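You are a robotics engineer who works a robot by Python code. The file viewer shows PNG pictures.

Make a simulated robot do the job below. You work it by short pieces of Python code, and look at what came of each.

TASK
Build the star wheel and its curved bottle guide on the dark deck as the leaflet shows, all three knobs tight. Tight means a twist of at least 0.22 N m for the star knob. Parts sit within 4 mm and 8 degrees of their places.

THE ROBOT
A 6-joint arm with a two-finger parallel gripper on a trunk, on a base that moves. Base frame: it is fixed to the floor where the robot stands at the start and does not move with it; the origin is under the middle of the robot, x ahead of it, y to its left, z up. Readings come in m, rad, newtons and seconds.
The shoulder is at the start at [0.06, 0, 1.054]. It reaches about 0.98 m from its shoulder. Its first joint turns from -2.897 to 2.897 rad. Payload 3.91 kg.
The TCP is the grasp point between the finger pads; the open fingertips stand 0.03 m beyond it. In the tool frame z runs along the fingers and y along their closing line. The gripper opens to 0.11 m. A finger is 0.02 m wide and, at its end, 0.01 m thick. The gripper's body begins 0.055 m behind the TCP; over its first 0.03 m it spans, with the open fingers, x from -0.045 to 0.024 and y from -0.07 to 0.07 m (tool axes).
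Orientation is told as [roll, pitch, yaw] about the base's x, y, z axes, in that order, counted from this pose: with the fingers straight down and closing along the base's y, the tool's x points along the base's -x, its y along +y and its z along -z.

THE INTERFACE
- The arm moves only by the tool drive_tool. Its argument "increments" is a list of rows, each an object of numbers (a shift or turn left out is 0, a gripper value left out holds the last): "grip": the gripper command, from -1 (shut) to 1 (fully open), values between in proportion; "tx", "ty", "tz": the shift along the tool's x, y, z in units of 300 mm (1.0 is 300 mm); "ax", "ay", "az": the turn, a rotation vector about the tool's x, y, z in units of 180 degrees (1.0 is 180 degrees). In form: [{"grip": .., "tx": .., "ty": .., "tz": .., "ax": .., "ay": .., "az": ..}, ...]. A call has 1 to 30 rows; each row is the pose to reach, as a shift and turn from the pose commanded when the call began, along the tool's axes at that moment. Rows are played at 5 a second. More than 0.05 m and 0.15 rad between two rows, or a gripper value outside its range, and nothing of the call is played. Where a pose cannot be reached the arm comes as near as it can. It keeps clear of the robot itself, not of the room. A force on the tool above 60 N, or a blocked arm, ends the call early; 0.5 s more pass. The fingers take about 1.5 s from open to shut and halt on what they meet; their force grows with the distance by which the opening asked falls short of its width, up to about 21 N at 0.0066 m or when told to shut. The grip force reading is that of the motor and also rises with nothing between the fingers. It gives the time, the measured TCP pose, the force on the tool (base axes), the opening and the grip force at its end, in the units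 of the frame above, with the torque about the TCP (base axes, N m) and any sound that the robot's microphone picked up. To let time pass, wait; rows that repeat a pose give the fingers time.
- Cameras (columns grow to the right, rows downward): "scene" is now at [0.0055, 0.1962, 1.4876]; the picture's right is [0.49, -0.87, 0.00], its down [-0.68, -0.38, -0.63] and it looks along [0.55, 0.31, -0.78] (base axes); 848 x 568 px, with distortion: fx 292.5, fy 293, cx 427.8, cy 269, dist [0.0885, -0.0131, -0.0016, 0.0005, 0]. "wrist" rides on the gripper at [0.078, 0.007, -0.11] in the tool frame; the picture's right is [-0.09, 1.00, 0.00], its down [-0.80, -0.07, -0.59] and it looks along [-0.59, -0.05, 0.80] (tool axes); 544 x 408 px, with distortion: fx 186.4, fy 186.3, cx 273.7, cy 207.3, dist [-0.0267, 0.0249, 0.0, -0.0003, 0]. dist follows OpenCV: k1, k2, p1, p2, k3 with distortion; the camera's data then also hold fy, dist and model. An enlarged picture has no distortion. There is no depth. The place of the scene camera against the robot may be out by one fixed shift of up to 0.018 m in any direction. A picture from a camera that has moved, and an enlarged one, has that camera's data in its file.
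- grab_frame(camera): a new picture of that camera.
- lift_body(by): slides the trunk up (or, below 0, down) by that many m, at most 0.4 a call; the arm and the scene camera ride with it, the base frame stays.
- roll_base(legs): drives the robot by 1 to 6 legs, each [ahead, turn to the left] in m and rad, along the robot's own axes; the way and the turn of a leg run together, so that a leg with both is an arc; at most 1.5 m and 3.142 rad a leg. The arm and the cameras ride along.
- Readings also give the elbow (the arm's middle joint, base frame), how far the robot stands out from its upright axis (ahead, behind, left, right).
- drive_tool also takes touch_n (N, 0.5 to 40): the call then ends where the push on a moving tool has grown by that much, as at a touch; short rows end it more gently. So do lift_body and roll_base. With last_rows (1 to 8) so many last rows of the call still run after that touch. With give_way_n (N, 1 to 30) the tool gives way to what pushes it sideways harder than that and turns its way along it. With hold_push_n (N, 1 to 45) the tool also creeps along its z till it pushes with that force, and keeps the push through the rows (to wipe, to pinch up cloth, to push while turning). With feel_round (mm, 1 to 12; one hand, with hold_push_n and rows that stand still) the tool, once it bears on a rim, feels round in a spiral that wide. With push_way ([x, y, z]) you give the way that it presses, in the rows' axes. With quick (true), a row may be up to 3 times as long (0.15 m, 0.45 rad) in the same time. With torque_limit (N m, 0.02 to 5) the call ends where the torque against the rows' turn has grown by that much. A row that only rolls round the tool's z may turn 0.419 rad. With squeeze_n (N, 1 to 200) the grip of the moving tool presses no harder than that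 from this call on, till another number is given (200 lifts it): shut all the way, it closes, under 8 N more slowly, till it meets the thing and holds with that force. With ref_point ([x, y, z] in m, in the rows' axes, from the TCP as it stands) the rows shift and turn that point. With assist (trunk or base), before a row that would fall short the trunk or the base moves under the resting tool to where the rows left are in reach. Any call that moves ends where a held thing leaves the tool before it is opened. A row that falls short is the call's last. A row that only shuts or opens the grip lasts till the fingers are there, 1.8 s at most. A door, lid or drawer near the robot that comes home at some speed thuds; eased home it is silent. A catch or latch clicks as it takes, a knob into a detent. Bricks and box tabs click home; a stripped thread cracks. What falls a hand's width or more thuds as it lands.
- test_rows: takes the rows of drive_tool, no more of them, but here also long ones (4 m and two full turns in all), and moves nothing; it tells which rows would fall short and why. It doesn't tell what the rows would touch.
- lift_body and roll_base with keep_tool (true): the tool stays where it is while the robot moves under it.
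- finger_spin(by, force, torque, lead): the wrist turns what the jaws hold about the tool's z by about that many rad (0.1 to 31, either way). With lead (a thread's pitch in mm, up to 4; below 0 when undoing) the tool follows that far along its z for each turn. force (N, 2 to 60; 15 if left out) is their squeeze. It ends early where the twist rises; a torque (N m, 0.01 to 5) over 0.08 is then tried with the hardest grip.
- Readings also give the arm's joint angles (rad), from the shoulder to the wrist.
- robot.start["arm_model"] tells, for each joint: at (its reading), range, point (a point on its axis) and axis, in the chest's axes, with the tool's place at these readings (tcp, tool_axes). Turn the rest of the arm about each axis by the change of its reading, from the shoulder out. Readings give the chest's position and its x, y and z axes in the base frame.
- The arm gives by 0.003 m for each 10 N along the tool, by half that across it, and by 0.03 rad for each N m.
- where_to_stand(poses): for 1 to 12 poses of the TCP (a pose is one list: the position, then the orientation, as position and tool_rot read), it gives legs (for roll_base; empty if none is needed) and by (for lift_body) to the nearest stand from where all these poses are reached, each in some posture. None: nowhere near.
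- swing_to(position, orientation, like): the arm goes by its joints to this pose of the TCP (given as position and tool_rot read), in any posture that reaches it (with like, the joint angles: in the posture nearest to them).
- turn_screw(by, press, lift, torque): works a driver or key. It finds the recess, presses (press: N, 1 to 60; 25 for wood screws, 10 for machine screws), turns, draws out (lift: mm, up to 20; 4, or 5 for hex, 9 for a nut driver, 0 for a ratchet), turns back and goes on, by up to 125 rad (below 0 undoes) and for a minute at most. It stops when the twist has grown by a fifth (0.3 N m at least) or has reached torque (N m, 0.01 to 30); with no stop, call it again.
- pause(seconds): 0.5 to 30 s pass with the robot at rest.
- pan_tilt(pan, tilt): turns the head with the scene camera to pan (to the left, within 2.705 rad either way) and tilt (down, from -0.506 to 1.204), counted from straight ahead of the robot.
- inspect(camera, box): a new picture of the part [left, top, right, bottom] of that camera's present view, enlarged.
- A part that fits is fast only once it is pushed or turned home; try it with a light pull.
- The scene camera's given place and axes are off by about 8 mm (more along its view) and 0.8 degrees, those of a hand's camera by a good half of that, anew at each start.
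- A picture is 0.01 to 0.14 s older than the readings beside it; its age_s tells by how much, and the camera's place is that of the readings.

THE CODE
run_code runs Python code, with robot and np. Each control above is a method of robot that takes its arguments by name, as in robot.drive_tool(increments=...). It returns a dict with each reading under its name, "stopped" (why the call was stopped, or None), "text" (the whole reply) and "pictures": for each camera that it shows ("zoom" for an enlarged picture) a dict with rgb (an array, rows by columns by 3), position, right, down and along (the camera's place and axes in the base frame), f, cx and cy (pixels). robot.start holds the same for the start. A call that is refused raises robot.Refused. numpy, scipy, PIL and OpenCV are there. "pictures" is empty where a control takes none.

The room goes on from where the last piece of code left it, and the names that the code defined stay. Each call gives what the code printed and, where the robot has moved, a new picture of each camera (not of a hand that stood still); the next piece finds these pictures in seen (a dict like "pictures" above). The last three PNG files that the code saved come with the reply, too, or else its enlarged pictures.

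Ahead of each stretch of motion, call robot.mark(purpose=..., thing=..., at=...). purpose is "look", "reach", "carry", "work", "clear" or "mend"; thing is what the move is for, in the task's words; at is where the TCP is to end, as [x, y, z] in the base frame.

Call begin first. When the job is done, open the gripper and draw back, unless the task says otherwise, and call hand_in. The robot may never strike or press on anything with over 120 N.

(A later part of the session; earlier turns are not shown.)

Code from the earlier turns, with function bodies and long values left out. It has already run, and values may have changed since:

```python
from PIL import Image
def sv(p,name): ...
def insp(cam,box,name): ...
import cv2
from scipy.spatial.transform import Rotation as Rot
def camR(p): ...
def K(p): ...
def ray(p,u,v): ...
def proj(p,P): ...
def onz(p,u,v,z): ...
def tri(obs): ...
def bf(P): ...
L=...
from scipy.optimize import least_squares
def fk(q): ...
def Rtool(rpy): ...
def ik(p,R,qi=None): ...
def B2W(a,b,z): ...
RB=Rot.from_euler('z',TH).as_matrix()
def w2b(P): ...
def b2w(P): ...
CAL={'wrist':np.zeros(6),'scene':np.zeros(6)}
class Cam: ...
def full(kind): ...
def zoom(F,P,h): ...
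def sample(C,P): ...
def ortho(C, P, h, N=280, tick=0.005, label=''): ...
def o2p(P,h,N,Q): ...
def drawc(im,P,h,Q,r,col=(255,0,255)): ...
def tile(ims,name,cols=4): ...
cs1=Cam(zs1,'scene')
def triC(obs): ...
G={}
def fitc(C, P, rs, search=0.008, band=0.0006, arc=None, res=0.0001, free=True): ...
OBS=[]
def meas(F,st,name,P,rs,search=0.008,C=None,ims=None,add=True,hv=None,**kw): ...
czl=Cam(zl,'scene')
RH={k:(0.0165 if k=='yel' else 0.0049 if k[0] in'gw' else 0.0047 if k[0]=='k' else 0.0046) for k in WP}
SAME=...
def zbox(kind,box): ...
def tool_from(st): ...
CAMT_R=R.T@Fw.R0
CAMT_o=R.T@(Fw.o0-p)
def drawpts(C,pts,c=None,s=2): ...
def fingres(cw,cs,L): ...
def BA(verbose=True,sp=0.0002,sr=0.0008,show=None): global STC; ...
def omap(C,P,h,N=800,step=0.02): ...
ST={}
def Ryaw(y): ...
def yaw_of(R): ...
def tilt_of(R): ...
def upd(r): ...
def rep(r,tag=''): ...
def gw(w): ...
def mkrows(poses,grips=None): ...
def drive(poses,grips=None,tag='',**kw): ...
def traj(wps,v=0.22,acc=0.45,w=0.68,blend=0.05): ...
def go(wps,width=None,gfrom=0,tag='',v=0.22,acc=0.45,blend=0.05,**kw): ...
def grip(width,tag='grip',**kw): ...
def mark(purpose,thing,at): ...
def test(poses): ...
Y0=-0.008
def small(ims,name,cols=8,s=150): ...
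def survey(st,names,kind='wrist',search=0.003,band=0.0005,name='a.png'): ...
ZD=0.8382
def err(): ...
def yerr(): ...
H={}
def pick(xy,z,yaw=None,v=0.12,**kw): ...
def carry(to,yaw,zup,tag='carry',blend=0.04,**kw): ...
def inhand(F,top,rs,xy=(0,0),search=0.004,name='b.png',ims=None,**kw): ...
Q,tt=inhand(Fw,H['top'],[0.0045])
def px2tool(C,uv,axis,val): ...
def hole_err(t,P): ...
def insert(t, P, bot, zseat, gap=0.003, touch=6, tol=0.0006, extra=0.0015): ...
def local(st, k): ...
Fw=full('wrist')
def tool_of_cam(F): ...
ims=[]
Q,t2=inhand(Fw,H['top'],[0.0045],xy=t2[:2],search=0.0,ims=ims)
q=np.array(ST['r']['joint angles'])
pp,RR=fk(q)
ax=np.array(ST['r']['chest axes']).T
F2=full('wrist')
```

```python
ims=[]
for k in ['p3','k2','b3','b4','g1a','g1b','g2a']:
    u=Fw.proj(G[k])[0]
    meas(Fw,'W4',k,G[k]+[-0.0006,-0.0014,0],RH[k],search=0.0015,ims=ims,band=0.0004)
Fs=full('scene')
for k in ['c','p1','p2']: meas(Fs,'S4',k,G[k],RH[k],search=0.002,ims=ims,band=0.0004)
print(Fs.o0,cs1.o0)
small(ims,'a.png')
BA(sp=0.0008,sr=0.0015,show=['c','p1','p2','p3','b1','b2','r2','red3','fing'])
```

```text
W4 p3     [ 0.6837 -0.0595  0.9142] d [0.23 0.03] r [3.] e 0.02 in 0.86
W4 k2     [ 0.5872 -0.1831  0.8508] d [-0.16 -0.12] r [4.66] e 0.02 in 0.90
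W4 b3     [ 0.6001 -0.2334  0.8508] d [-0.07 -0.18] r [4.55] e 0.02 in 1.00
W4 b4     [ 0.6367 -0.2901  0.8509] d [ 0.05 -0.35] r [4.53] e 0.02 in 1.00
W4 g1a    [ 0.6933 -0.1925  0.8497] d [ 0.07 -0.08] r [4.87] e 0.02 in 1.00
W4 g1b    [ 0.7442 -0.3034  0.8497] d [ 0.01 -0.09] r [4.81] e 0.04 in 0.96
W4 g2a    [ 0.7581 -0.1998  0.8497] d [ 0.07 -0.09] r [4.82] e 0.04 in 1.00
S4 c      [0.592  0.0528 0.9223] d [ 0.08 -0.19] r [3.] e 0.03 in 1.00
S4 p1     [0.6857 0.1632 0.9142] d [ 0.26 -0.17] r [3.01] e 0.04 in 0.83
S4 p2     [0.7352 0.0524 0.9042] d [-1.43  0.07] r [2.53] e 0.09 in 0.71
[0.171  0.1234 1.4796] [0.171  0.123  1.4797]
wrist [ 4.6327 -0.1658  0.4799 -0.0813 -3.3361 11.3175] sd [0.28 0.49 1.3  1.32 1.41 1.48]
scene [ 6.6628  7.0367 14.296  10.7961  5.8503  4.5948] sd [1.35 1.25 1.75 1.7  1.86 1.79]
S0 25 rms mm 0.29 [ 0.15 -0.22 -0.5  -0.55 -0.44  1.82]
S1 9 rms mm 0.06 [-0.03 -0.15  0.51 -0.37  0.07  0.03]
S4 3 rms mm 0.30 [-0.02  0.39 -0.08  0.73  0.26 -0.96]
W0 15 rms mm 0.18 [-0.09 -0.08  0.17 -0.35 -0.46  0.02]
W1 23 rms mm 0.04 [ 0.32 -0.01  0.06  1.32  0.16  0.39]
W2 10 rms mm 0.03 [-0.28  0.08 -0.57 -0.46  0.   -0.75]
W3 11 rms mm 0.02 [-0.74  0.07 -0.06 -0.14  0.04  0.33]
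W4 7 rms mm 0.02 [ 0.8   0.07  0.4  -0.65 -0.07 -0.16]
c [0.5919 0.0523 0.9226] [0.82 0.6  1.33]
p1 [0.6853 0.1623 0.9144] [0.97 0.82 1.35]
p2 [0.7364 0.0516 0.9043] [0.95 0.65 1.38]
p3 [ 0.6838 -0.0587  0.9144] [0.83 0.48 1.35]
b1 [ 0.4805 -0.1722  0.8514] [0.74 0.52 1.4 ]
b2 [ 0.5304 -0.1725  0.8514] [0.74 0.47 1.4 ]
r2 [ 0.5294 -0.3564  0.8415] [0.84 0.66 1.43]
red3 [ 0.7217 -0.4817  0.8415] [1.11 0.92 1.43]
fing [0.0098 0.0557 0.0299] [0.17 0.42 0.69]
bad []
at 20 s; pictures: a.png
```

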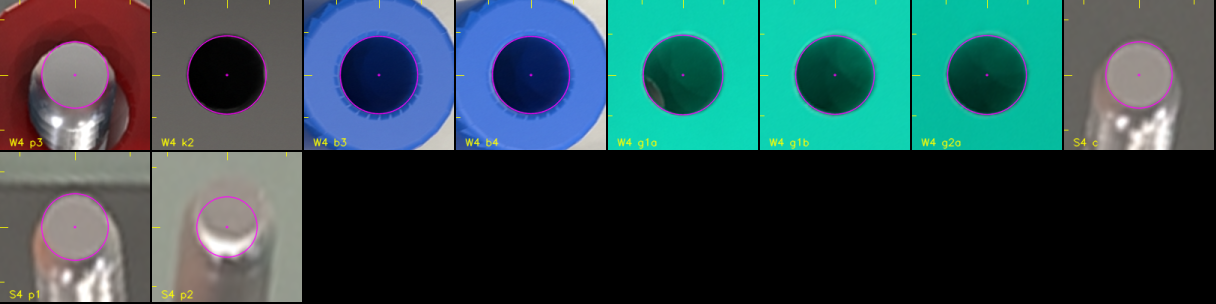

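```python
OBS[:]=[o for o in OBS if not(o[0]=='S4' and o[2]=='p2')]
BA(sp=0.0008,sr=0.0015,verbose=False,show=['p3'])
def _pose(s,c=None):
    c=CAL[s.kind]+getattr(s,'sc',0) if c is None else c
    return s.o0+s.R0@c[:3], s.R0@Rot.from_rotvec(c[3:]).as_matrix()
Cam.pose=_pose
_zoom0=zoom
def zoom(F,P,h):
    C=_zoom0(F,P,h);C.sc=getattr(F,'sc',np.zeros(6));return C
def tool_of_cam(F):
    sc=getattr(F,'sc',np.zeros(6));o=F.o0+F.R0@sc[:3];R=F.R0@Rot.from_rotvec(sc[3:]).as_matrix()@CAMT_R.T
    return o-R@CAMT_o,R
def fkB(r):
    pp,RR=fk(np.array(r['joint angles']));ax=np.array(r['chest axes']).T;return w2b(ax@pp+r['chest position']),RB.T@ax@RR
def rep(r,tag=''):
    p,R=tool_from(r);F=w2b(r['ft_force']);pf,Rf=fkB(r)
    extra=[l for l in r['text'].split('\n') if l.split(':')[0] not in('clock','position','tool_rot','ft_force','moment','width','finger_force','joint angles','elbow','trunk travel left (down, up)','robot x, y, heading','stands out','chest position','chest axes','head pan, tilt',"joints allow a turn about the tool's z of") and l!=r['stopped']]
    print(tag,'t',r['clock'],'pc',ST['pc'],'rd',((p-ST['pc'])*1e3).round(1),'fk',((pf-ST['pc'])*1e3).round(1),'fkyaw %.1f'%(1e3*(yaw_of(Rf)-yaw_of(ST['Rc']))),'F',F.round(1),'M',w2b(r['moment']).round(2),'w',r['width'],'gf',r['finger_force'],r['stopped'] or '',extra or '')
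def drive(poses,grips=None,tag='',**kw):
    for i in range(0,len(poses),30):
        ps=poses[i:i+30];gs=None if grips is None else grips[i:i+30]
        r=robot.drive_tool(increments=mkrows(ps,gs),**kw);upd(r)
        if r['stopped']:
            import re
            m=re.search(r'row (\d+)',r['stopped']);j=min(int(m.group(1))-1,len(ps)-1) if m else len(ps)-1
            pm=(ST['p']+fkB(r)[0])/2;b=ps[j][0];a=ps[j-1][0] if j>0 else ST['pc'];u=b-a
            ST['pc']=a+u*((pm-a)@u)/(u@u) if u@u>1e-10 and "row's line" in r['stopped'] else pm
            ST['Rc']=ps[j][1].copy();rep(r,tag);return r
        ST['pc'],ST['Rc']=ps[-1][0].copy(),ps[-1][1].copy()
        if any(k in kw for k in('hold_push_n','give_way_n')): ST['pc']=(ST['p']+fkB(r)[0])/2
    rep(r,tag);return r
_traj0=traj
def traj(wps,**kw):
    q=np.array(wps[-1],float)
    if len(wps)==1 and np.linalg.norm(q[:3]-ST['pc'])<0.004 and (len(q)<4 or abs(q[3]-yaw_of(ST['Rc']))<0.05):
        y=q[3] if len(q)>3 else yaw_of(ST['Rc'])
        return [(q[:3],Rot.from_rotvec(np.r_[ST.get('tilt',np.zeros(2)),0]).as_matrix()@Ryaw(y))]
    return _traj0(wps,**kw)
Fw.sc=STC['W4'];pv,Rv=tool_of_cam(Fw);print(pv,tilt_of(Rv),yaw_of(Rv))
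for s_ in ('W2','W3'):
    o=[o for o in OBS if o[0]==s_][0][1];o.sc=STC[s_];a,b=tool_of_cam(o);print(s_,a,tilt_of(b),yaw_of(b))
ST['pc']=np.array([0.6825,-0.0602,0.9293]);ST['Rc']=Ryaw(Y0)
ZT=G['r2'][2]+0.0004-0.015;ZD=ZT+0.012;print(ZT,ZD)
def slide(dxy,zend,touch=8,step=0.005,tag='slide',**kw):
    p=ST['pc'].copy();R=ST['Rc'].copy();m=max(1,int(np.ceil(abs(p[2]-zend)/step)))
    return drive([(np.r_[p[:2]+np.array(dxy),z],R) for z in np.linspace(p[2],zend,m+1)[1:]],tag=tag,touch_n=touch,**kw)
r=slide([0.0009,0.0010],ZD+H['bot']-0.002)
```

```text
wrist [ 4.6434 -0.1528  0.3225 -0.1606 -3.3746 11.2964] sd [0.28 0.49 1.3  1.32 1.41 1.48]
scene [ 6.3844  6.4033 14.3038  9.9245  6.2107  5.0495] sd [1.37 1.26 1.75 1.72 1.88 1.8 ]
p3 [ 0.6838 -0.0587  0.9146] [0.83 0.48 1.35]
bad []
[ 0.6827 -0.0595  0.9283] [0.0007 0.0037] -0.004368582679606908
W2 [ 0.5608 -0.2977  0.9046] [-0.0007  0.0034] -0.004346911423301344
W3 [ 0.6834 -0.0566  0.9719] [-0.0009  0.0043] -0.00492615616291465
0.8270522351914663 0.8390522351914663
slide t 21.3 pc [ 0.6834 -0.0592  0.9298] rd [0.5 0.1 0.1] fk [ 0.1 -1.1 -0.1] fkyaw 5.0 F [-0.4  0.7  1.7] M [-0.01  0.02 -0.02] w 0.0229 gf 21.6 stopped in row 3: the force on the tool changed by as much as was asked; the commanded pose now lies on the row's line, as far along as the tool got
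at 21 s; pictures: scene, wrist
```

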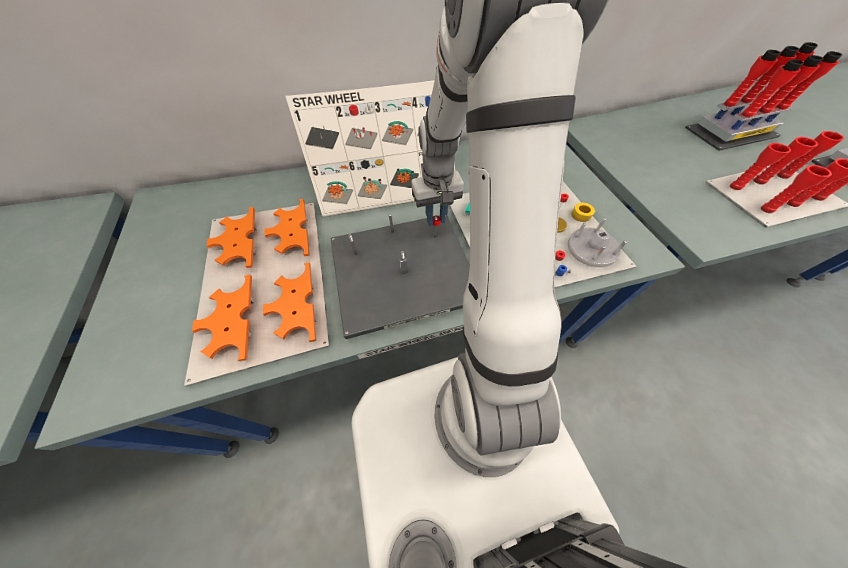

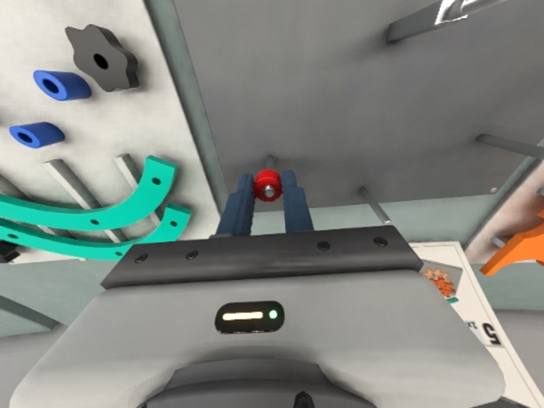

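```python
import io,contextlib
LM=set(RH)-{'r1','g2c','knob3','wash','yel','k1'}
NST=[4]
def localize(names=None,show=True,add=True,search=0.0035,nmax=9,name='loc.png'):
    F=full('wrist');NST[0]+=1;st='W%d'%NST[0];ims=[];obs=[]
    cand=[]
    for k in (LM if names is None else names):
        o,R=F.pose()
        if (G[k]-o)@R[:,2]<0.03: continue
        u=F.proj(G[k])[0]
        if 10<u[0]<534 and 10<u[1]<398 and (u[1]<248-0.065*(u[0]-130)-8 or u[0]<90 or u[0]>440): cand.append((np.linalg.norm(G[k]-o),k))
    for dist,k in sorted(cand):
        if len(obs)>=nmax: break
        C=zoom(F,G[k],RH[k]+search+0.002);Q,rr,e,inl=fitc(C,G[k],[RH[k]],search,band=0.0004)
        if inl>0.72 and abs(rr[0]-RH[k])<0.00028: obs.append((k,C,C.proj(Q)[0],Q,rr))
    def f(x,w=None):
        o=[x/np.r_[[0.0009]*3,[0.0015]*3]]
        for k,C,uv,_,_ in obs:
            dd=np.linalg.norm(G[k]-C.o0);e=(C.proj(G[k],CAL['wrist']+x)[0]-uv)/C.K[0,0]*dd/0.00012;o.append(e/(1+(e@e)/6)**0.5)
        return np.concatenate(o)
    s=least_squares(f,np.zeros(6),x_scale=1e-3);F.sc=s.x
    res={k:np.linalg.norm(C.proj(G[k],CAL['wrist']+s.x)[0]-uv)/C.K[0,0]*np.linalg.norm(G[k]-C.o0)*1e3 for k,C,uv,_,_ in obs}
    if add:
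        for k,C,uv,_,_ in obs:
            if res[k]<0.5: OBS.append((st,C,k,uv))
    pv,Rv=tool_of_cam(F);ST['pv'],ST['Rv']=pv,Rv;F.st=st
    if show: print(st,'vis',pv,'vis-pc',((pv-ST['pc'])*1e3).round(2),'tilt',(tilt_of(Rv)*1e3).round(1),'yaw %.4f'%yaw_of(Rv),'sc',(s.x*1e3).round(1),' '.join(f'{k}:{v:.2f}' for k,v in res.items()))
    return F
for k in RH:
    if k[0]=='b' or k[0]=='r': RH[k]=0.00453
    if k[0]=='g': RH[k]=0.00484
RH['k2']=0.00465
def inhand(F,top,rs,xy=(0,0),search=0.004,name='b.png',ims=None,**kw):
    p,R=tool_of_cam(F);P=p+R@[xy[0],xy[1],top];loc=[] if ims is None else ims
    with contextlib.redirect_stdout(io.StringIO()) as so: Q=meas(F,'hand','held',P,rs,search=search,ims=loc,add=False,**kw)
    if ims is None: tile(loc,name)
    t=R.T@(Q-p);print('held',Q,'in tool',(t*1e3).round(2),so.getvalue().split(' r ')[-1].strip());return Q,t
Fw=localize()
ims=[]
Q,t2=inhand(Fw,H['top'],[0.0115],search=0.003,ims=ims)
Q,t3=inhand(Fw,H['top'],[0.0045],xy=t2[:2],search=0.0,ims=ims)
print(G['p3'])
tile(ims,'a.png');Image.fromarray(zoom(Fw,G['p3'],0.012).rgb).save('c.png')
Fs=full('scene');Image.fromarray(zoom(Fs,G['p3']-[0,0,0.015],0.02).rgb).save('b.png')
```

```text
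W5 vis [ 0.6827 -0.0594  0.9283] vis-pc [-0.67 -0.23 -1.54] tilt [-1.   4.8] yaw -0.0047 sc [ 0.9  0.2  0.5 -0.1 -0.1 -0.3] p3:0.01 k2:0.05 g1a:0.02 b3:0.04 g2a:0.07 b4:0.03 g1b:0.04
held [ 0.6839 -0.0597  0.9087] in tool [-1.26 -0.22 19.6 ] [11.76] e 0.08 in 0.63
held [ 0.6839 -0.0598  0.9087] in tool [-1.24 -0.33 19.6 ] [4.39] e 0.05 in 0.56
[ 0.6838 -0.0587  0.9146]
at 21 s; pictures: a.png, c.png, b.png
```

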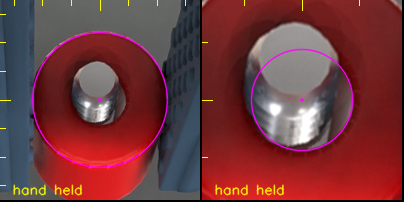

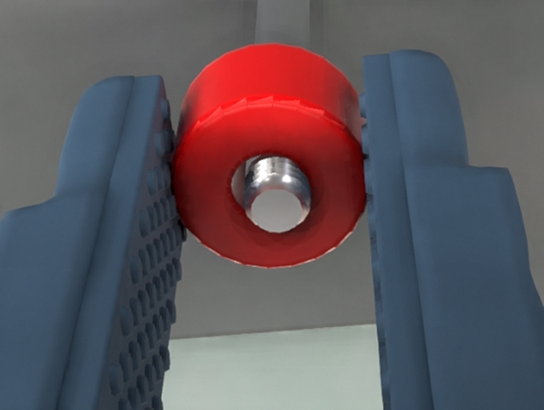

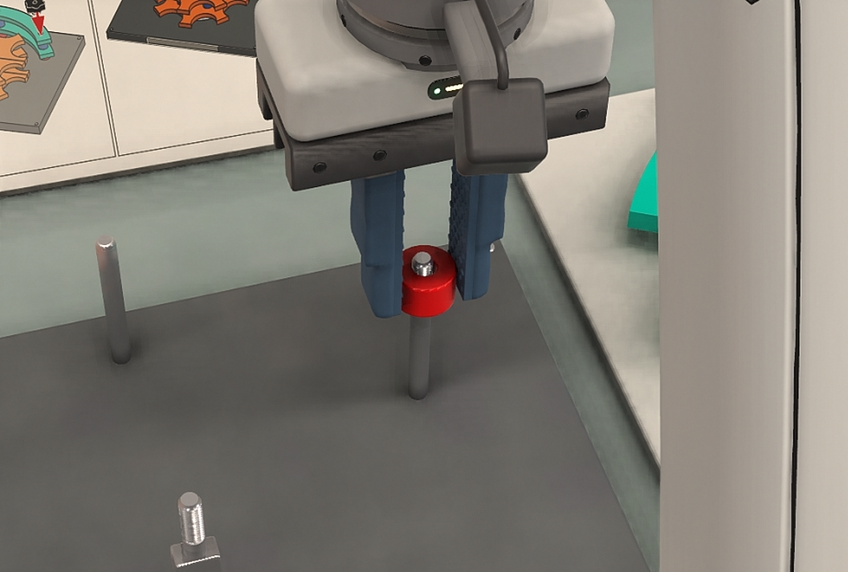

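```python
ST['pc']=np.array([0.6825,-0.0602,0.9293])
go([ST['pc']+[0,0.0013,0.0008]],tag='shift')
r=slide([0,0],ZD+H['bot']-0.002)
Fw=localize()
print('bottom',ST['pv'][2]-H['top']-0.0146)
```

```text
shift t 21.8 pc [ 0.6825 -0.0589  0.9301] rd [ 1.3  1.  -1.5] fk [ 1.3 -0.7 -1.3] fkyaw 3.8 F [ 0.1 -0.7 -0.3] M [-0.    0.01  0.  ] w 0.0229 gf 20.4  
slide t 25.0 pc [ 0.6825 -0.0589  0.8736] rd [0.5 0.3 0.7] fk [ 0.7  0.4 -0.7] fkyaw 5.0 F [ 0.6 -1.2  0.3] M [-0.04  0.03  0.01] w 0.0229 gf 21.2 stopped in row 12: the force on the tool changed by as much as was asked; the commanded pose now lies on the row's line, as far along as the tool got 
W6 vis [ 0.6834 -0.0581  0.8721] vis-pc [ 0.93  0.78 -1.56] tilt [-1.5  3.9] yaw -0.0049 sc [ 0.1 -0.5 -0.5  0.3 -0.5 -0.6] g1a:0.05 g1b:0.07 g2b:0.03
bottom 0.8378913530141401
at 25 s; pictures: scene, wrist, 162_zoom.png, 163_zoom.png, 164_zoom.png
```

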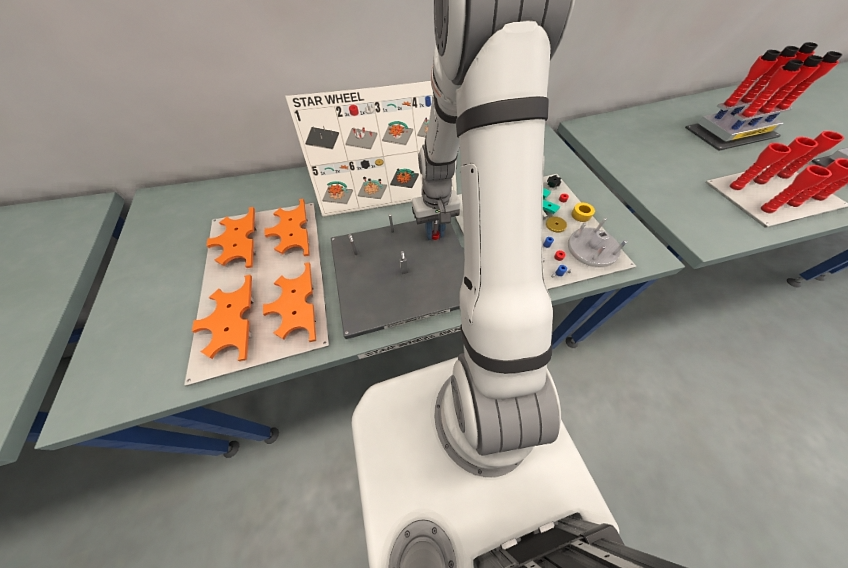

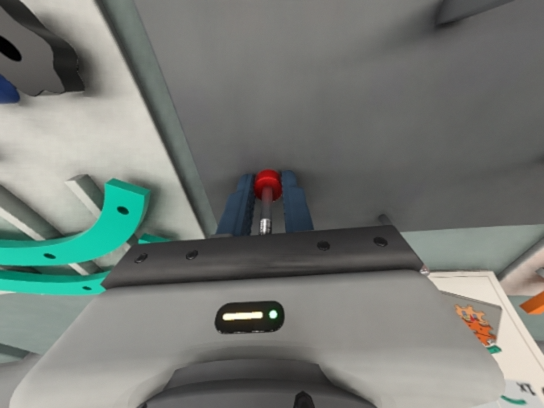

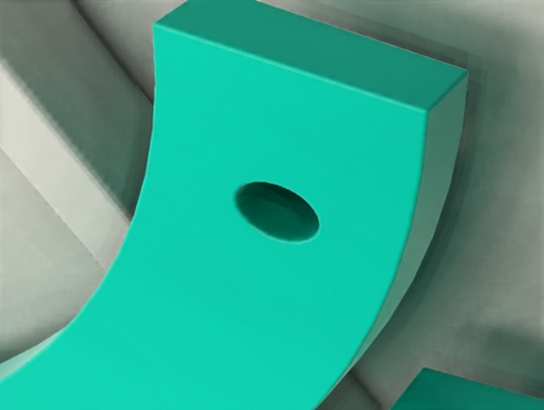

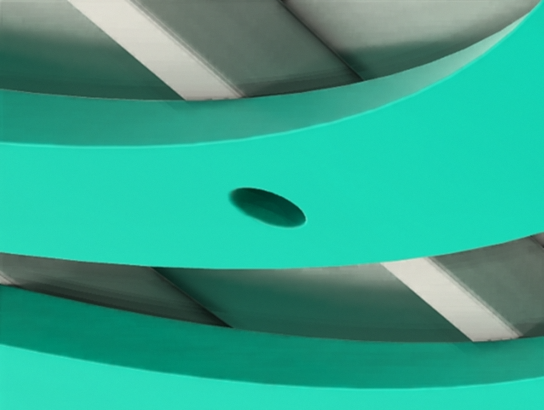

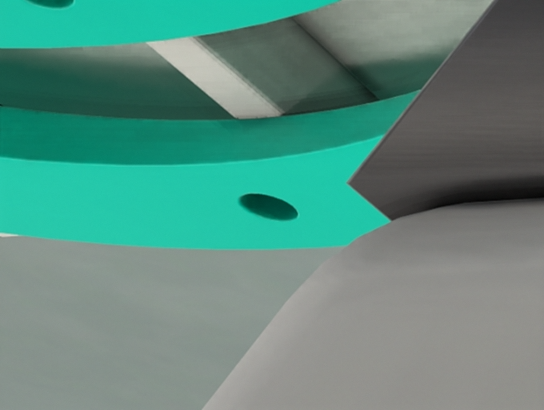

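```python
def off(): return ST['pv']-ST['pc']
def blank(): Image.new('RGB',(8,8)).save('a.png')
OFF=np.array([0.0004,0.0003,-0.0008])
def transit(to,yaw,zup,width=None,gfrom=0,tag='',blend=0.03,slow=0.02,zup2=None,vslow=0.05):
    p=ST['pc'];y=yaw_of(ST['Rc']);to=np.array(to[:3],float);z2=zup if zup2 is None else zup2
    ps=_traj0([np.r_[p[:2],zup,y],np.r_[to[:2],z2,yaw],np.r_[to,yaw]],blend=[blend,min(blend,(z2-to[2])*0.4),0])
    gs=None if width is None else [gw(width) if i>=gfrom else None for i in range(len(ps))]
    r=drive(ps,gs,tag=tag)
    if r['stopped']: raise Exception(r['stopped'])
    return r
def release(w): return grip(w,tag='open')
def grab(k,rs,zbot,**kw):
    grip(0,**kw);LM.discard(k)
    F=localize();H['top']=ST['pv'][2]-G[k][2];H['bot']=ST['pv'][2]-zbot
    Q,t=inhand(F,H['top'],rs,name='a.png');H['t']=t;return F
def hover(post,yaw,gap=0.012,zup=0.99,thing=''):
    t=Ryaw(yaw)@np.r_[H['t'][:2],0]
    to=np.r_[G[post][:2]-t[:2],G[post][2]+gap+H['bot']]-OFF
    transit(to,yaw,zup,tag='carry')
    F=localize();Q,t=inhand(F,H['top'],H['rs'],xy=H['t'][:2],search=0.002,name='a.png');H['t']=t
    e=(Q-G[post])[:2];print('hole-post mm',(e*1e3).round(2));return F,e
mark('clear','red spacer',ST['pc']+[0,0,0.1])
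release(0.042)
mark('reach','red spacer',np.r_[G['r2'][:2],ZT+0.0335])
transit(np.r_[G['r2'][:2],ZT+0.0335]-OFF,Y0,0.985,tag='reach',zup2=0.95)
H['rs']=[0.00453]
F=grab('r2',H['rs'],ZT)
mark('carry','red spacer',np.r_[G['p1'][:2],ZD+H['bot']])
F,e=hover('p1',Y0)
```

```text
open t 25.5 pc [ 0.6825 -0.0589  0.8736] rd [ 1.3  2.1 -0.4] fk [ 1.5  0.9 -1.1] fkyaw 4.7 F [-0.1  0.3 -0.6] M [ 0.   -0.01  0.01] w 0.0417 gf 0.1  ['mean force: [0.3, -0.49, 0.11]']
reach t 29.4 pc [ 0.5289 -0.3567  0.8614] rd [ 0.8  0.2 -0.9] fk [-0.   0.1 -0.9] fkyaw 4.7 F [ 0.2 -1.6 -0.9] M [ 0.02  0.01 -0.02] w 0.0417 gf 0.1  
grip t 30.1 pc [ 0.5289 -0.3567  0.8614] rd [ 1.1  0.2 -1.2] fk [ 0.9 -0.9 -0.3] fkyaw 4.7 F [-1.6 -0.3  0.7] M [ 0.01 -0.01  0.02] w 0.0231 gf 20.8  ['mean force: [0.02, 0.01, 0.41]']
W7 vis [ 0.5292 -0.3563  0.8596] vis-pc [ 0.35  0.44 -1.78] tilt [-1.2  4. ] yaw -0.0040 sc [ 0.   0.5  0.1 -0.2  0.1 -0.1] b7:0.01 b2:0.00
held [ 0.5291 -0.3563  0.8417] in tool [ 0.07  0.04 17.92] [4.39] e 0.06 in 0.67
carry t 34.5 pc [0.6849 0.1619 0.9599] rd [1.2 3.5 2.2] fk [0.1 1.5 1. ] fkyaw 4.8 F [ 0.  -0.3 -0.3] M [-0.02  0.04 -0.02] w 0.0213 gf 20.7  
W8 vis [0.6846 0.1652 0.9605] vis-pc [-0.31  3.29  0.62] tilt [-1.4  4.7] yaw -0.0044 sc [-0.7 -0.1 -0.8  0.9 -0.1 -0.5] c:0.05 p2:0.09 p3:0.07 g2a:0.02
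held [0.6841 0.1652 0.9426] in tool [ 0.43  0.06 17.92] [4.49] e 0.05 in 0.70
hole-post mm [-1.15  2.99]
at 34 s; pictures: scene, wrist, a.png
```

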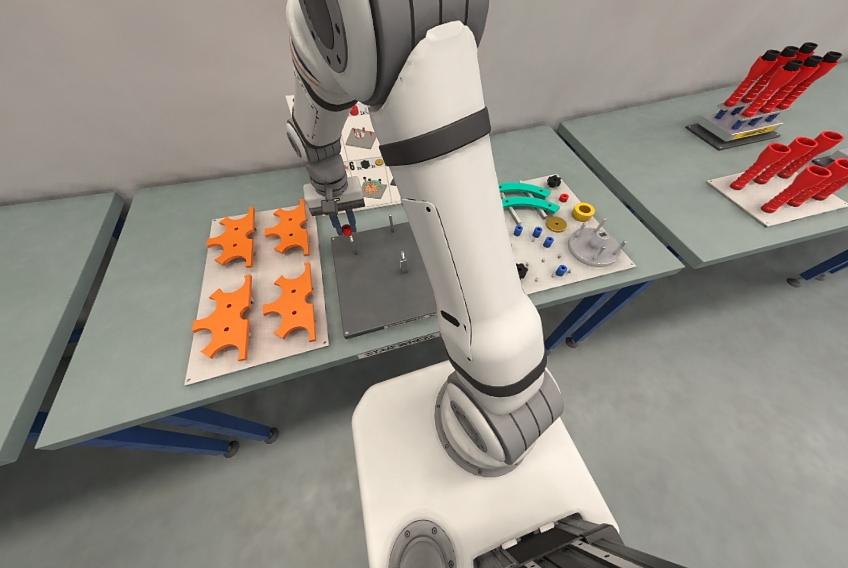

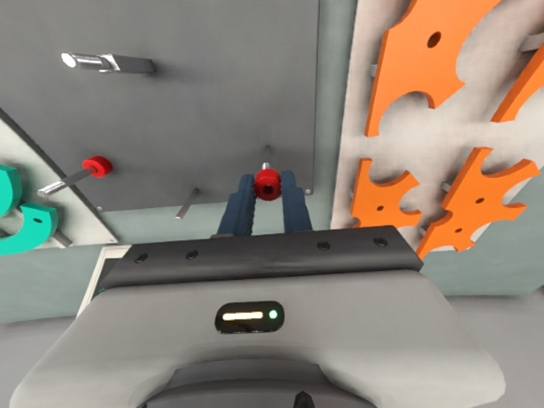

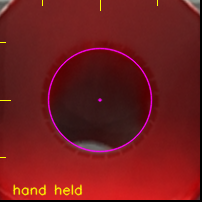

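```python
Fs=full('scene');ims=[]
for k,uv in L.items():
    G[k]=czl.onz(uv,0.8565);RH[k]=0.00484
    meas(Fs,'S8',k,G[k],RH[k],search=0.004,ims=ims)
for k in ['c','p3']: meas(Fs,'S8',k,G[k],RH[k],search=0.002,ims=ims,band=0.0004)
for k,uv in {'s1a':(434,40),'s3b':(379,208),'s4b':(480,200),'s4a':(458,230)}.items():
    print(k,triC([(F,uv),(czl,L[k])]))
small(ims,'a.png')
```

```text
S8 s1a    [0.6014 0.3172 0.8565] d [-0.2  1. ] r [4.83] e 0.02 in 1.00
S8 s1b    [0.5433 0.3177 0.8565] d [-0.24  0.7 ] r [4.84] e 0.02 in 1.00
S8 s2a    [0.6022 0.4523 0.8565] d [-0.48  0.89] r [4.83] e 0.04 in 1.00
S8 s2b    [0.5443 0.4526 0.8565] d [-0.23  0.81] r [4.84] e 0.04 in 1.00
S8 s3a    [0.841  0.3158 0.8565] d [-0.96  0.31] r [4.77] e 0.06 in 0.97
S8 s3b    [0.783  0.3162 0.8565] d [0.33 0.94] r [4.78] e 0.04 in 0.99
S8 s4a    [0.842  0.4507 0.8565] d [0.22 1.16] r [4.78] e 0.06 in 0.99
S8 s4b    [0.7841 0.4511 0.8565] d [0.48 1.29] r [4.79] e 0.06 in 0.98
S8 c      [0.592  0.0523 0.9227] d [ 0.17 -0.07] r [2.98] e 0.04 in 0.94
S8 p3     [ 0.6846 -0.0594  0.9146] d [ 0.85 -0.75] r [2.92] e 0.08 in 0.61
s1a (array([0.6023, 0.3167, 0.8557]), array([0.0002, 0.0002]))
s3b (array([0.7857, 0.3159, 0.8531]), array([0.0004, 0.0004]))
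s4b (array([0.7833, 0.4497, 0.8562]), array([0.0005, 0.0005]))
s4a (array([0.8424, 0.45  , 0.8552]), array([0.0006, 0.0006]))
at 34 s; pictures: a.png
```

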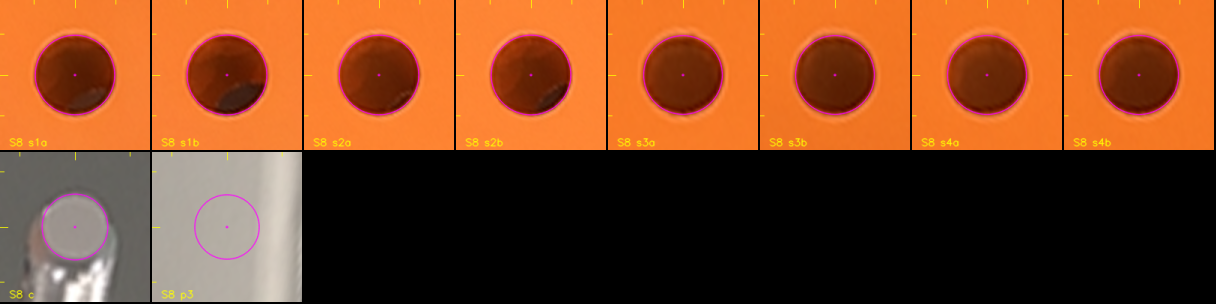

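```python
OBS[:]=[o for o in OBS if not(o[0]=='S8' and o[2]=='p3')]
ims=[]
for k in ['s1a','s3b','s4b','s4a']: meas(F,F.st,k,G[k],RH[k],search=0.003,ims=ims)
# deck and tray screws as further landmarks
for k,P in {'dBL':[0.7553,0.2131,0.84],'dBR':[0.7526,-0.1117,0.84]}.items():
    G[k]=np.array(P);RH[k]=0.003
    meas(F,F.st,k,G[k],RH[k],search=0.003,ims=ims,band=0.0008,add=False)
small(ims,'a.png')
SAME.append(list(L))
BA(sp=0.0007,sr=0.0012,verbose=False,show=['c','p1','p2','p3','s1a','s4a'])
LM|=set(L)
F.sc=STC[F.st];Q,t=inhand(F,H['top'],H['rs'],xy=H['t'][:2],search=0.002);e=(Q-G['p1'])[:2];print(e)
def closein(post,e,gap=0.002):
    dz=G[post][2]+gap+H['bot']-ST['pv'][2];tg=ST['pc']+np.r_[-e,dz]
    drive([(np.r_[tg[:2],tg[2]-dz*0.6],ST['Rc']),(np.r_[tg[:2],tg[2]-dz*0.2],ST['Rc']),(tg,ST['Rc'])],tag='near')
    F=localize();Q=ST['pv']+ST['Rv']@H['t'];e=(Q-G[post])[:2];print('hole-post mm',(e*1e3).round(2));return F,e
F,e=closein('p1',e)
```

```text
W8 s1a    [0.6025 0.3163 0.8565] d [0.94 0.07] r [4.84] e 0.02 in 1.00
W8 s3b    [0.7829 0.3152 0.8565] d [ 0.27 -0.05] r [4.76] e 0.04 in 1.00
W8 s4b    [0.7838 0.4492 0.8565] d [ 0.16 -0.66] r [4.75] e 0.06 in 0.94
W8 s4a    [0.8414 0.4488 0.8565] d [-0.39 -0.79] r [4.72] e 0.06 in 0.97
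W8 dBL    [0.7542 0.2131 0.84  ] d [-1.06 -0.01] r [3.29] e 0.06 in 0.81
W8 dBR    [ 0.7524 -0.1096  0.84  ] d [-0.24  2.14] r [3.04] e 0.04 in 0.71
wrist [ 4.7812 -0.1165  0.1199 -0.1166 -4.1982 11.6939] sd [0.22 0.47 1.21 1.   0.95 1.07]
scene [ 5.3495  6.7829 14.2126 10.4214  7.5111  5.6114] sd [1.01 1.07 1.38 1.42 1.38 1.26]
c [0.592  0.0525 0.9226] [0.65 0.37 1.19]
p1 [0.6856 0.1623 0.9145] [0.73 0.48 1.2 ]
p2 [0.7365 0.0515 0.9046] [0.71 0.38 1.2 ]
p3 [ 0.6839 -0.0587  0.9145] [0.66 0.32 1.19]
s1a [0.6029 0.3179 0.8543] [0.8  0.7  1.32]
s4a [0.8444 0.4514 0.8543] [1.2  1.07 1.33]
bad []
held [0.6845 0.1653 0.9424] in tool [ 0.41  0.05 17.92] [4.49] e 0.06 in 0.64
[-0.001  0.003]
near t 35.3 pc [0.686  0.1589 0.9484] rd [-0.7  2.1 -1. ] fk [ 0.1  1.1 -0.4] fkyaw 6.9 F [-0.1  1.1 -0.4] M [ 0.02 -0.01  0.03] w 0.0213 gf 20.8  
W9 vis [0.6857 0.1616 0.947 ] vis-pc [-0.25  2.64 -1.41] tilt [-0.5  4. ] yaw -0.0044 sc [-0.9  1.1 -0.9  0.3 -1.8  1.6] c:0.04 p2:0.01 s1a:0.06 p3:0.07 s3b:0.05 s4b:0.10 s4a:0.08 g2a:0.02
hole-post mm [-0.31 -0.71]
at 35 s; pictures: scene, wrist, a.png, b.png
```

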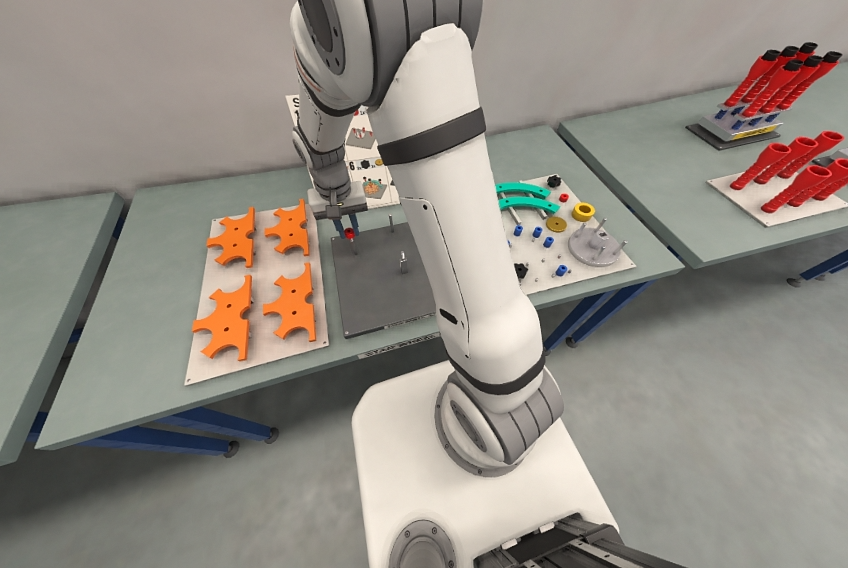

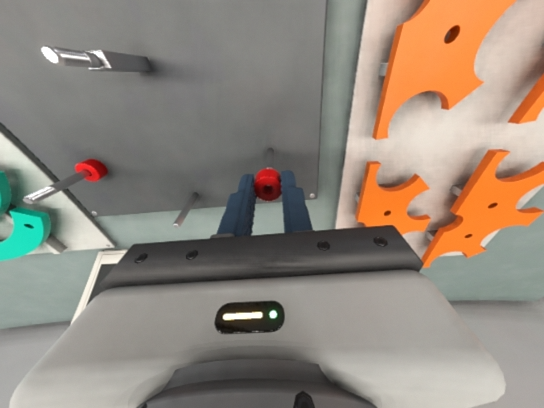

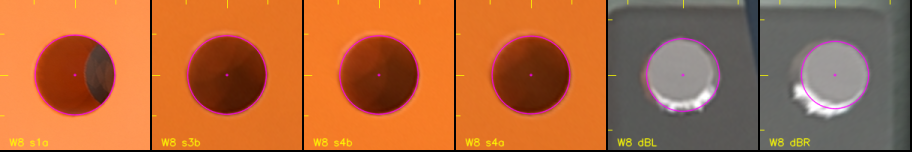

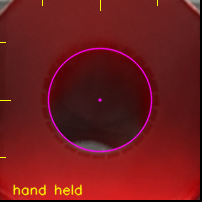

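```python
OFFS={}
def seat(e,zseat,touch=8,key=None):
    o=off()
    if key: OFFS[key]=o.copy()
    r=slide(-e,zseat+H['bot']-o[2]-0.002,touch=touch)
    F=localize();h=ST['pv'][2]-H['bot']-zseat;print('above seat mm %.1f'%(h*1e3));return F,h
F,h=seat(e,ZD,key='p1')
Image.fromarray(zoom(F,np.r_[G['p1'][:2],ST['pv'][2]-H['top']],0.02).rgb).save('a.png')
```

```text
slide t 37.0 pc [0.6863 0.1596 0.9292] rd [ 0.6  2.3 -0.4] fk [-0.   0.5  0.4] fkyaw 4.9 F [-0.6  0.7  0.5] M [0.03 0.02 0.03] w 0.0213 gf 21.0 stopped in row 6: the force on the tool changed by as much as was asked; the commanded pose now lies on the row's line, as far along as the tool got 
W10 vis [0.686  0.1621 0.9288] vis-pc [-0.28  2.46 -0.42] tilt [-1.3  4.4] yaw -0.0048 sc [-0.3  1.1 -0.5 -0.5 -0.2  0.2] p1:0.04 s1a:0.04 s3b:0.02 s4b:0.07 s4a:0.05 g2a:0.01
above seat mm 57.2
at 37 s; pictures: scene, wrist, a.png
```

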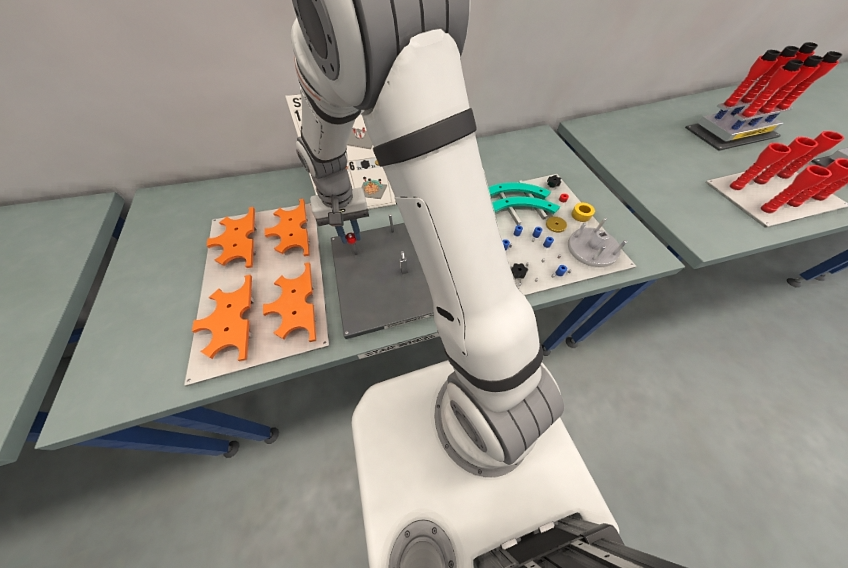

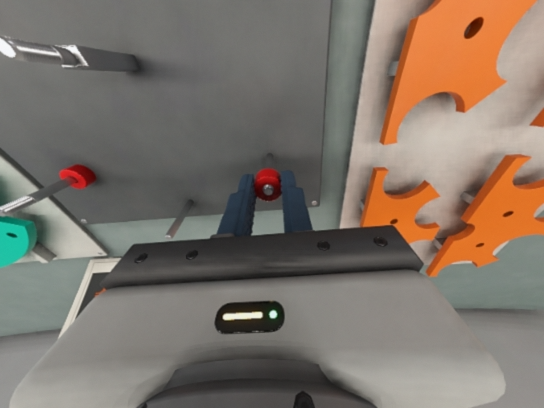

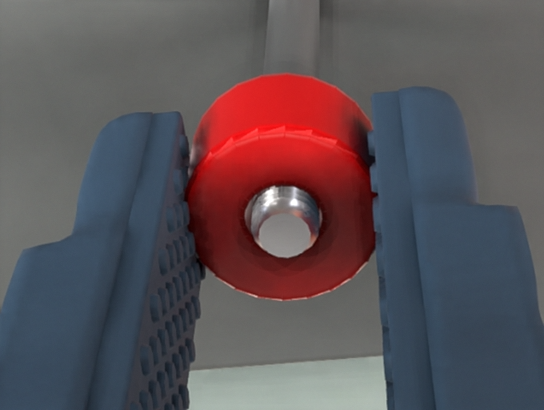

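```python
ims=[]
Q,t2=inhand(F,H['top']-0.0004,[0.0116],search=0.002,ims=ims,band=0.0004)
Q,t2=inhand(F,H['top'],[0.012],search=0.002,ims=ims,band=0.0004,arc=(-60,60),free=False)
Q,t3=inhand(F,H['top'],[0.0045],xy=t2[:2],search=0.001,ims=ims,arc=(90,270),free=False)
Q,t4=inhand(F,H['top']+0.0142,[0.012],search=0.002,ims=ims,band=0.0004,arc=(120,240),free=False)
print(G['p1'])
tile([cv2.resize(m,(400,400)) for m in ims],'a.png')
Fs=full('scene');Cs=zoom(Fs,G['p1']-[0,0,0.015],0.02);Image.fromarray(Cs.rgb).save('b.png')
Image.fromarray(ortho(zoom(F,Q,0.016),np.r_[G['p1'][:2],ST['pv'][2]-H['top']],0.016,N=640,tick=0.001)).save('c.png')
```

```text
held [0.6851 0.1621 0.9113] in tool [ 0.81  0.04 17.52] [11.45] e 0.06 in 0.61
held [0.6848 0.1622 0.9109] in tool [ 1.16  0.08 17.92] [12.] e 0.06 in 0.94
held [0.6855 0.1621 0.9109] in tool [ 0.45  0.02 17.91] [4.5] e 0.04 in 0.80
held [0.6858 0.1621 0.8967] in tool [ 0.08  0.01 32.12] [12.] e 0.04 in 1.00
[0.6856 0.1623 0.9145]
at 37 s; pictures: a.png, b.png, c.png
```

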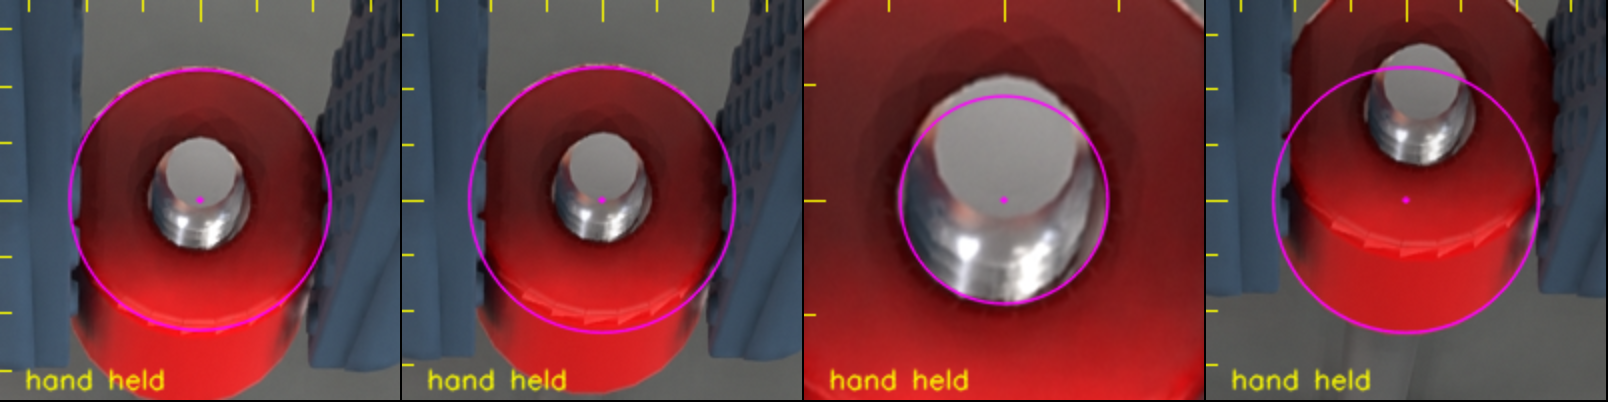

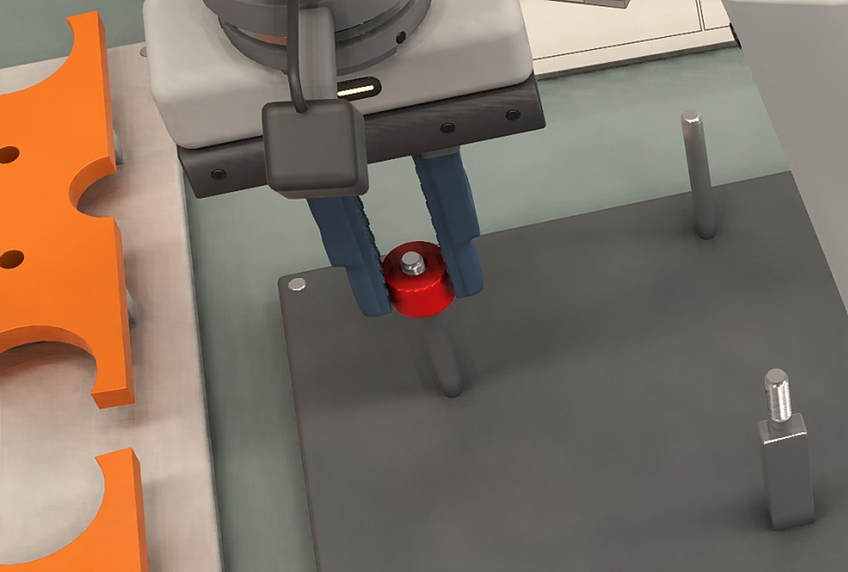

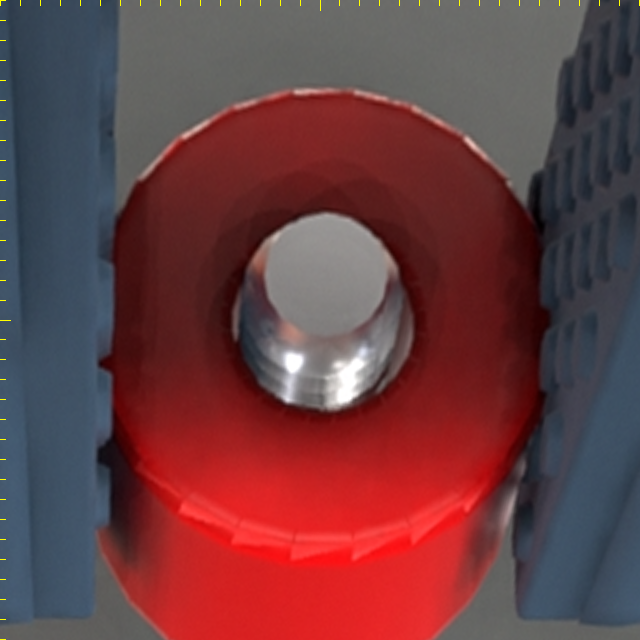

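```python
H['top']+=0.001;H['bot']+=0.001
go([ST['pc']+[-0.0006,0.00015,0.0006]],tag='shift')
F,h=seat(np.zeros(2),ZD)
Image.fromarray(zoom(F,np.r_[G['p1'][:2],ST['pv'][2]-H['top']],0.02).rgb).save('a.png')
```

```text
shift t 37.3 pc [0.6857 0.1598 0.9298] rd [-0.   2.5  0.5] fk [ 0.1  2.2 -0.6] fkyaw 5.7 F [-0.9 -0.6  0.5] M [-0.01  0.05  0.02] w 0.0213 gf 20.9  
slide t 38.3 pc [0.6857 0.1598 0.9304] rd [0.8 1.7 0.2] fk [ 0.7  0.8 -0.2] fkyaw 5.4 F [-3.   0.3  0. ] M [-0.01  0.07  0.  ] w 0.0213 gf 20.9 stopped in row 3: the force on the tool changed by as much as was asked; the commanded pose now lies on the row's line, as far along as the tool got 
W11 vis [0.6861 0.162  0.9287] vis-pc [ 0.37  2.21 -1.61] tilt [-0.4  5.4] yaw -0.0046 sc [-0.3  1.1 -0.4 -0.7 -0.1  0.3] p1:0.04 s1a:0.04 s3b:0.01 s4b:0.07 s4a:0.05 g2a:0.01
above seat mm 56.2
at 38 s; pictures: scene, wrist, a.png
```

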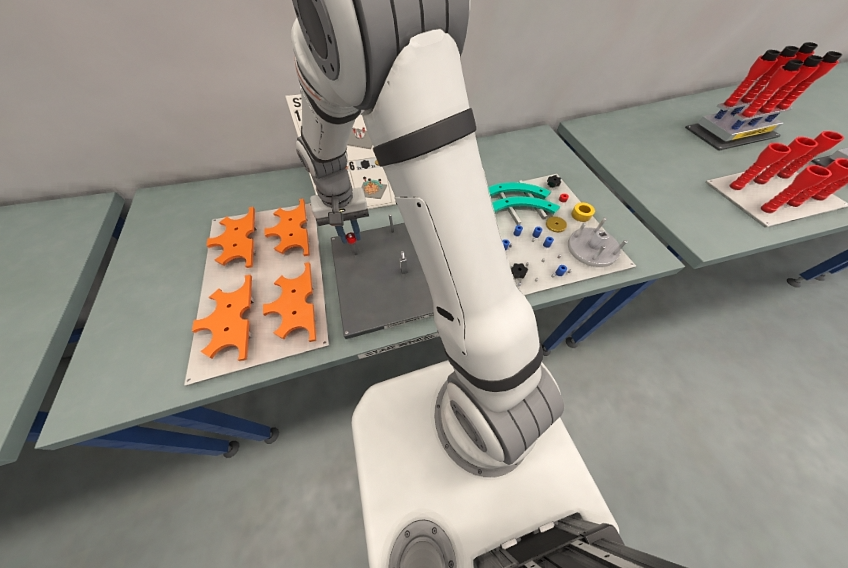

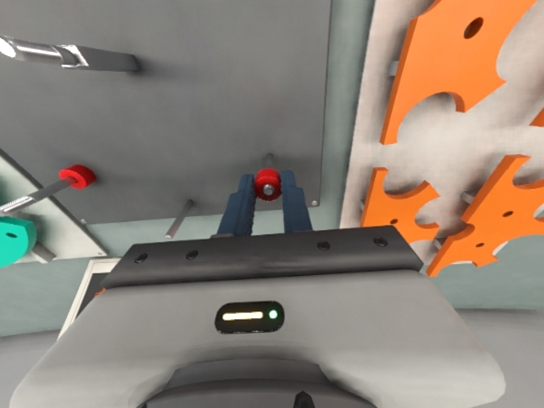

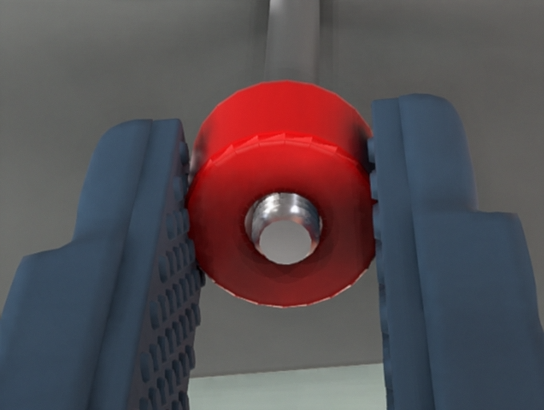

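```python
go([ST['pc']+[-0.0012,0.0003,0.0003]],tag='shift')
F=localize();print((ST['pv']+ST['Rv']@[-0.0001,0,H['bot']]-G['p1'])*1e3)
F,h=seat(np.zeros(2),ZD,touch=10)
Image.fromarray(zoom(F,np.r_[G['p1'][:2],ST['pv'][2]-H['top']],0.02).rgb).save('a.png')
```

```text
shift t 38.7 pc [0.6845 0.1601 0.9307] rd [ 1.9  1.4 -0.1] fk [ 1.3 -0.1 -1.1] fkyaw 4.9 F [-1.  -0.5  0.4] M [-0.01  0.03 -0.02] w 0.0213 gf 20.5  
W12 vis [0.686  0.162  0.9287] vis-pc [ 1.55  1.89 -1.93] tilt [-0.8  5.4] yaw -0.0048 sc [-0.3  1.2 -0.4  0.  -0.1  0.2] p1:0.04 s1a:0.03 s3b:0.02 s4b:0.08 s4a:0.08 g2a:0.00
[  0.4128  -0.3878 -19.302 ]
slide t 39.8 pc [0.6845 0.1601 0.93  ] rd [1.9 1.5 0.6] fk [ 1.4  0.9 -0.6] fkyaw 4.9 F [-0.3  0.7  1.2] M [0.   0.04 0.04] w 0.0213 gf 21.2 stopped in row 3: the force on the tool changed by as much as was asked; the commanded pose now lies on the row's line, as far along as the tool got 
W13 vis [0.686  0.162  0.9287] vis-pc [ 1.5   1.94 -1.29] tilt [-1.5  4.4] yaw -0.0048 sc [-0.3  1.1 -0.4 -0.5 -0.2  0.3] p1:0.04 s1a:0.04 s3b:0.02 s4b:0.08 s4a:0.05 g2a:0.01
above seat mm 56.2
at 40 s; pictures: scene, wrist, a.png
```

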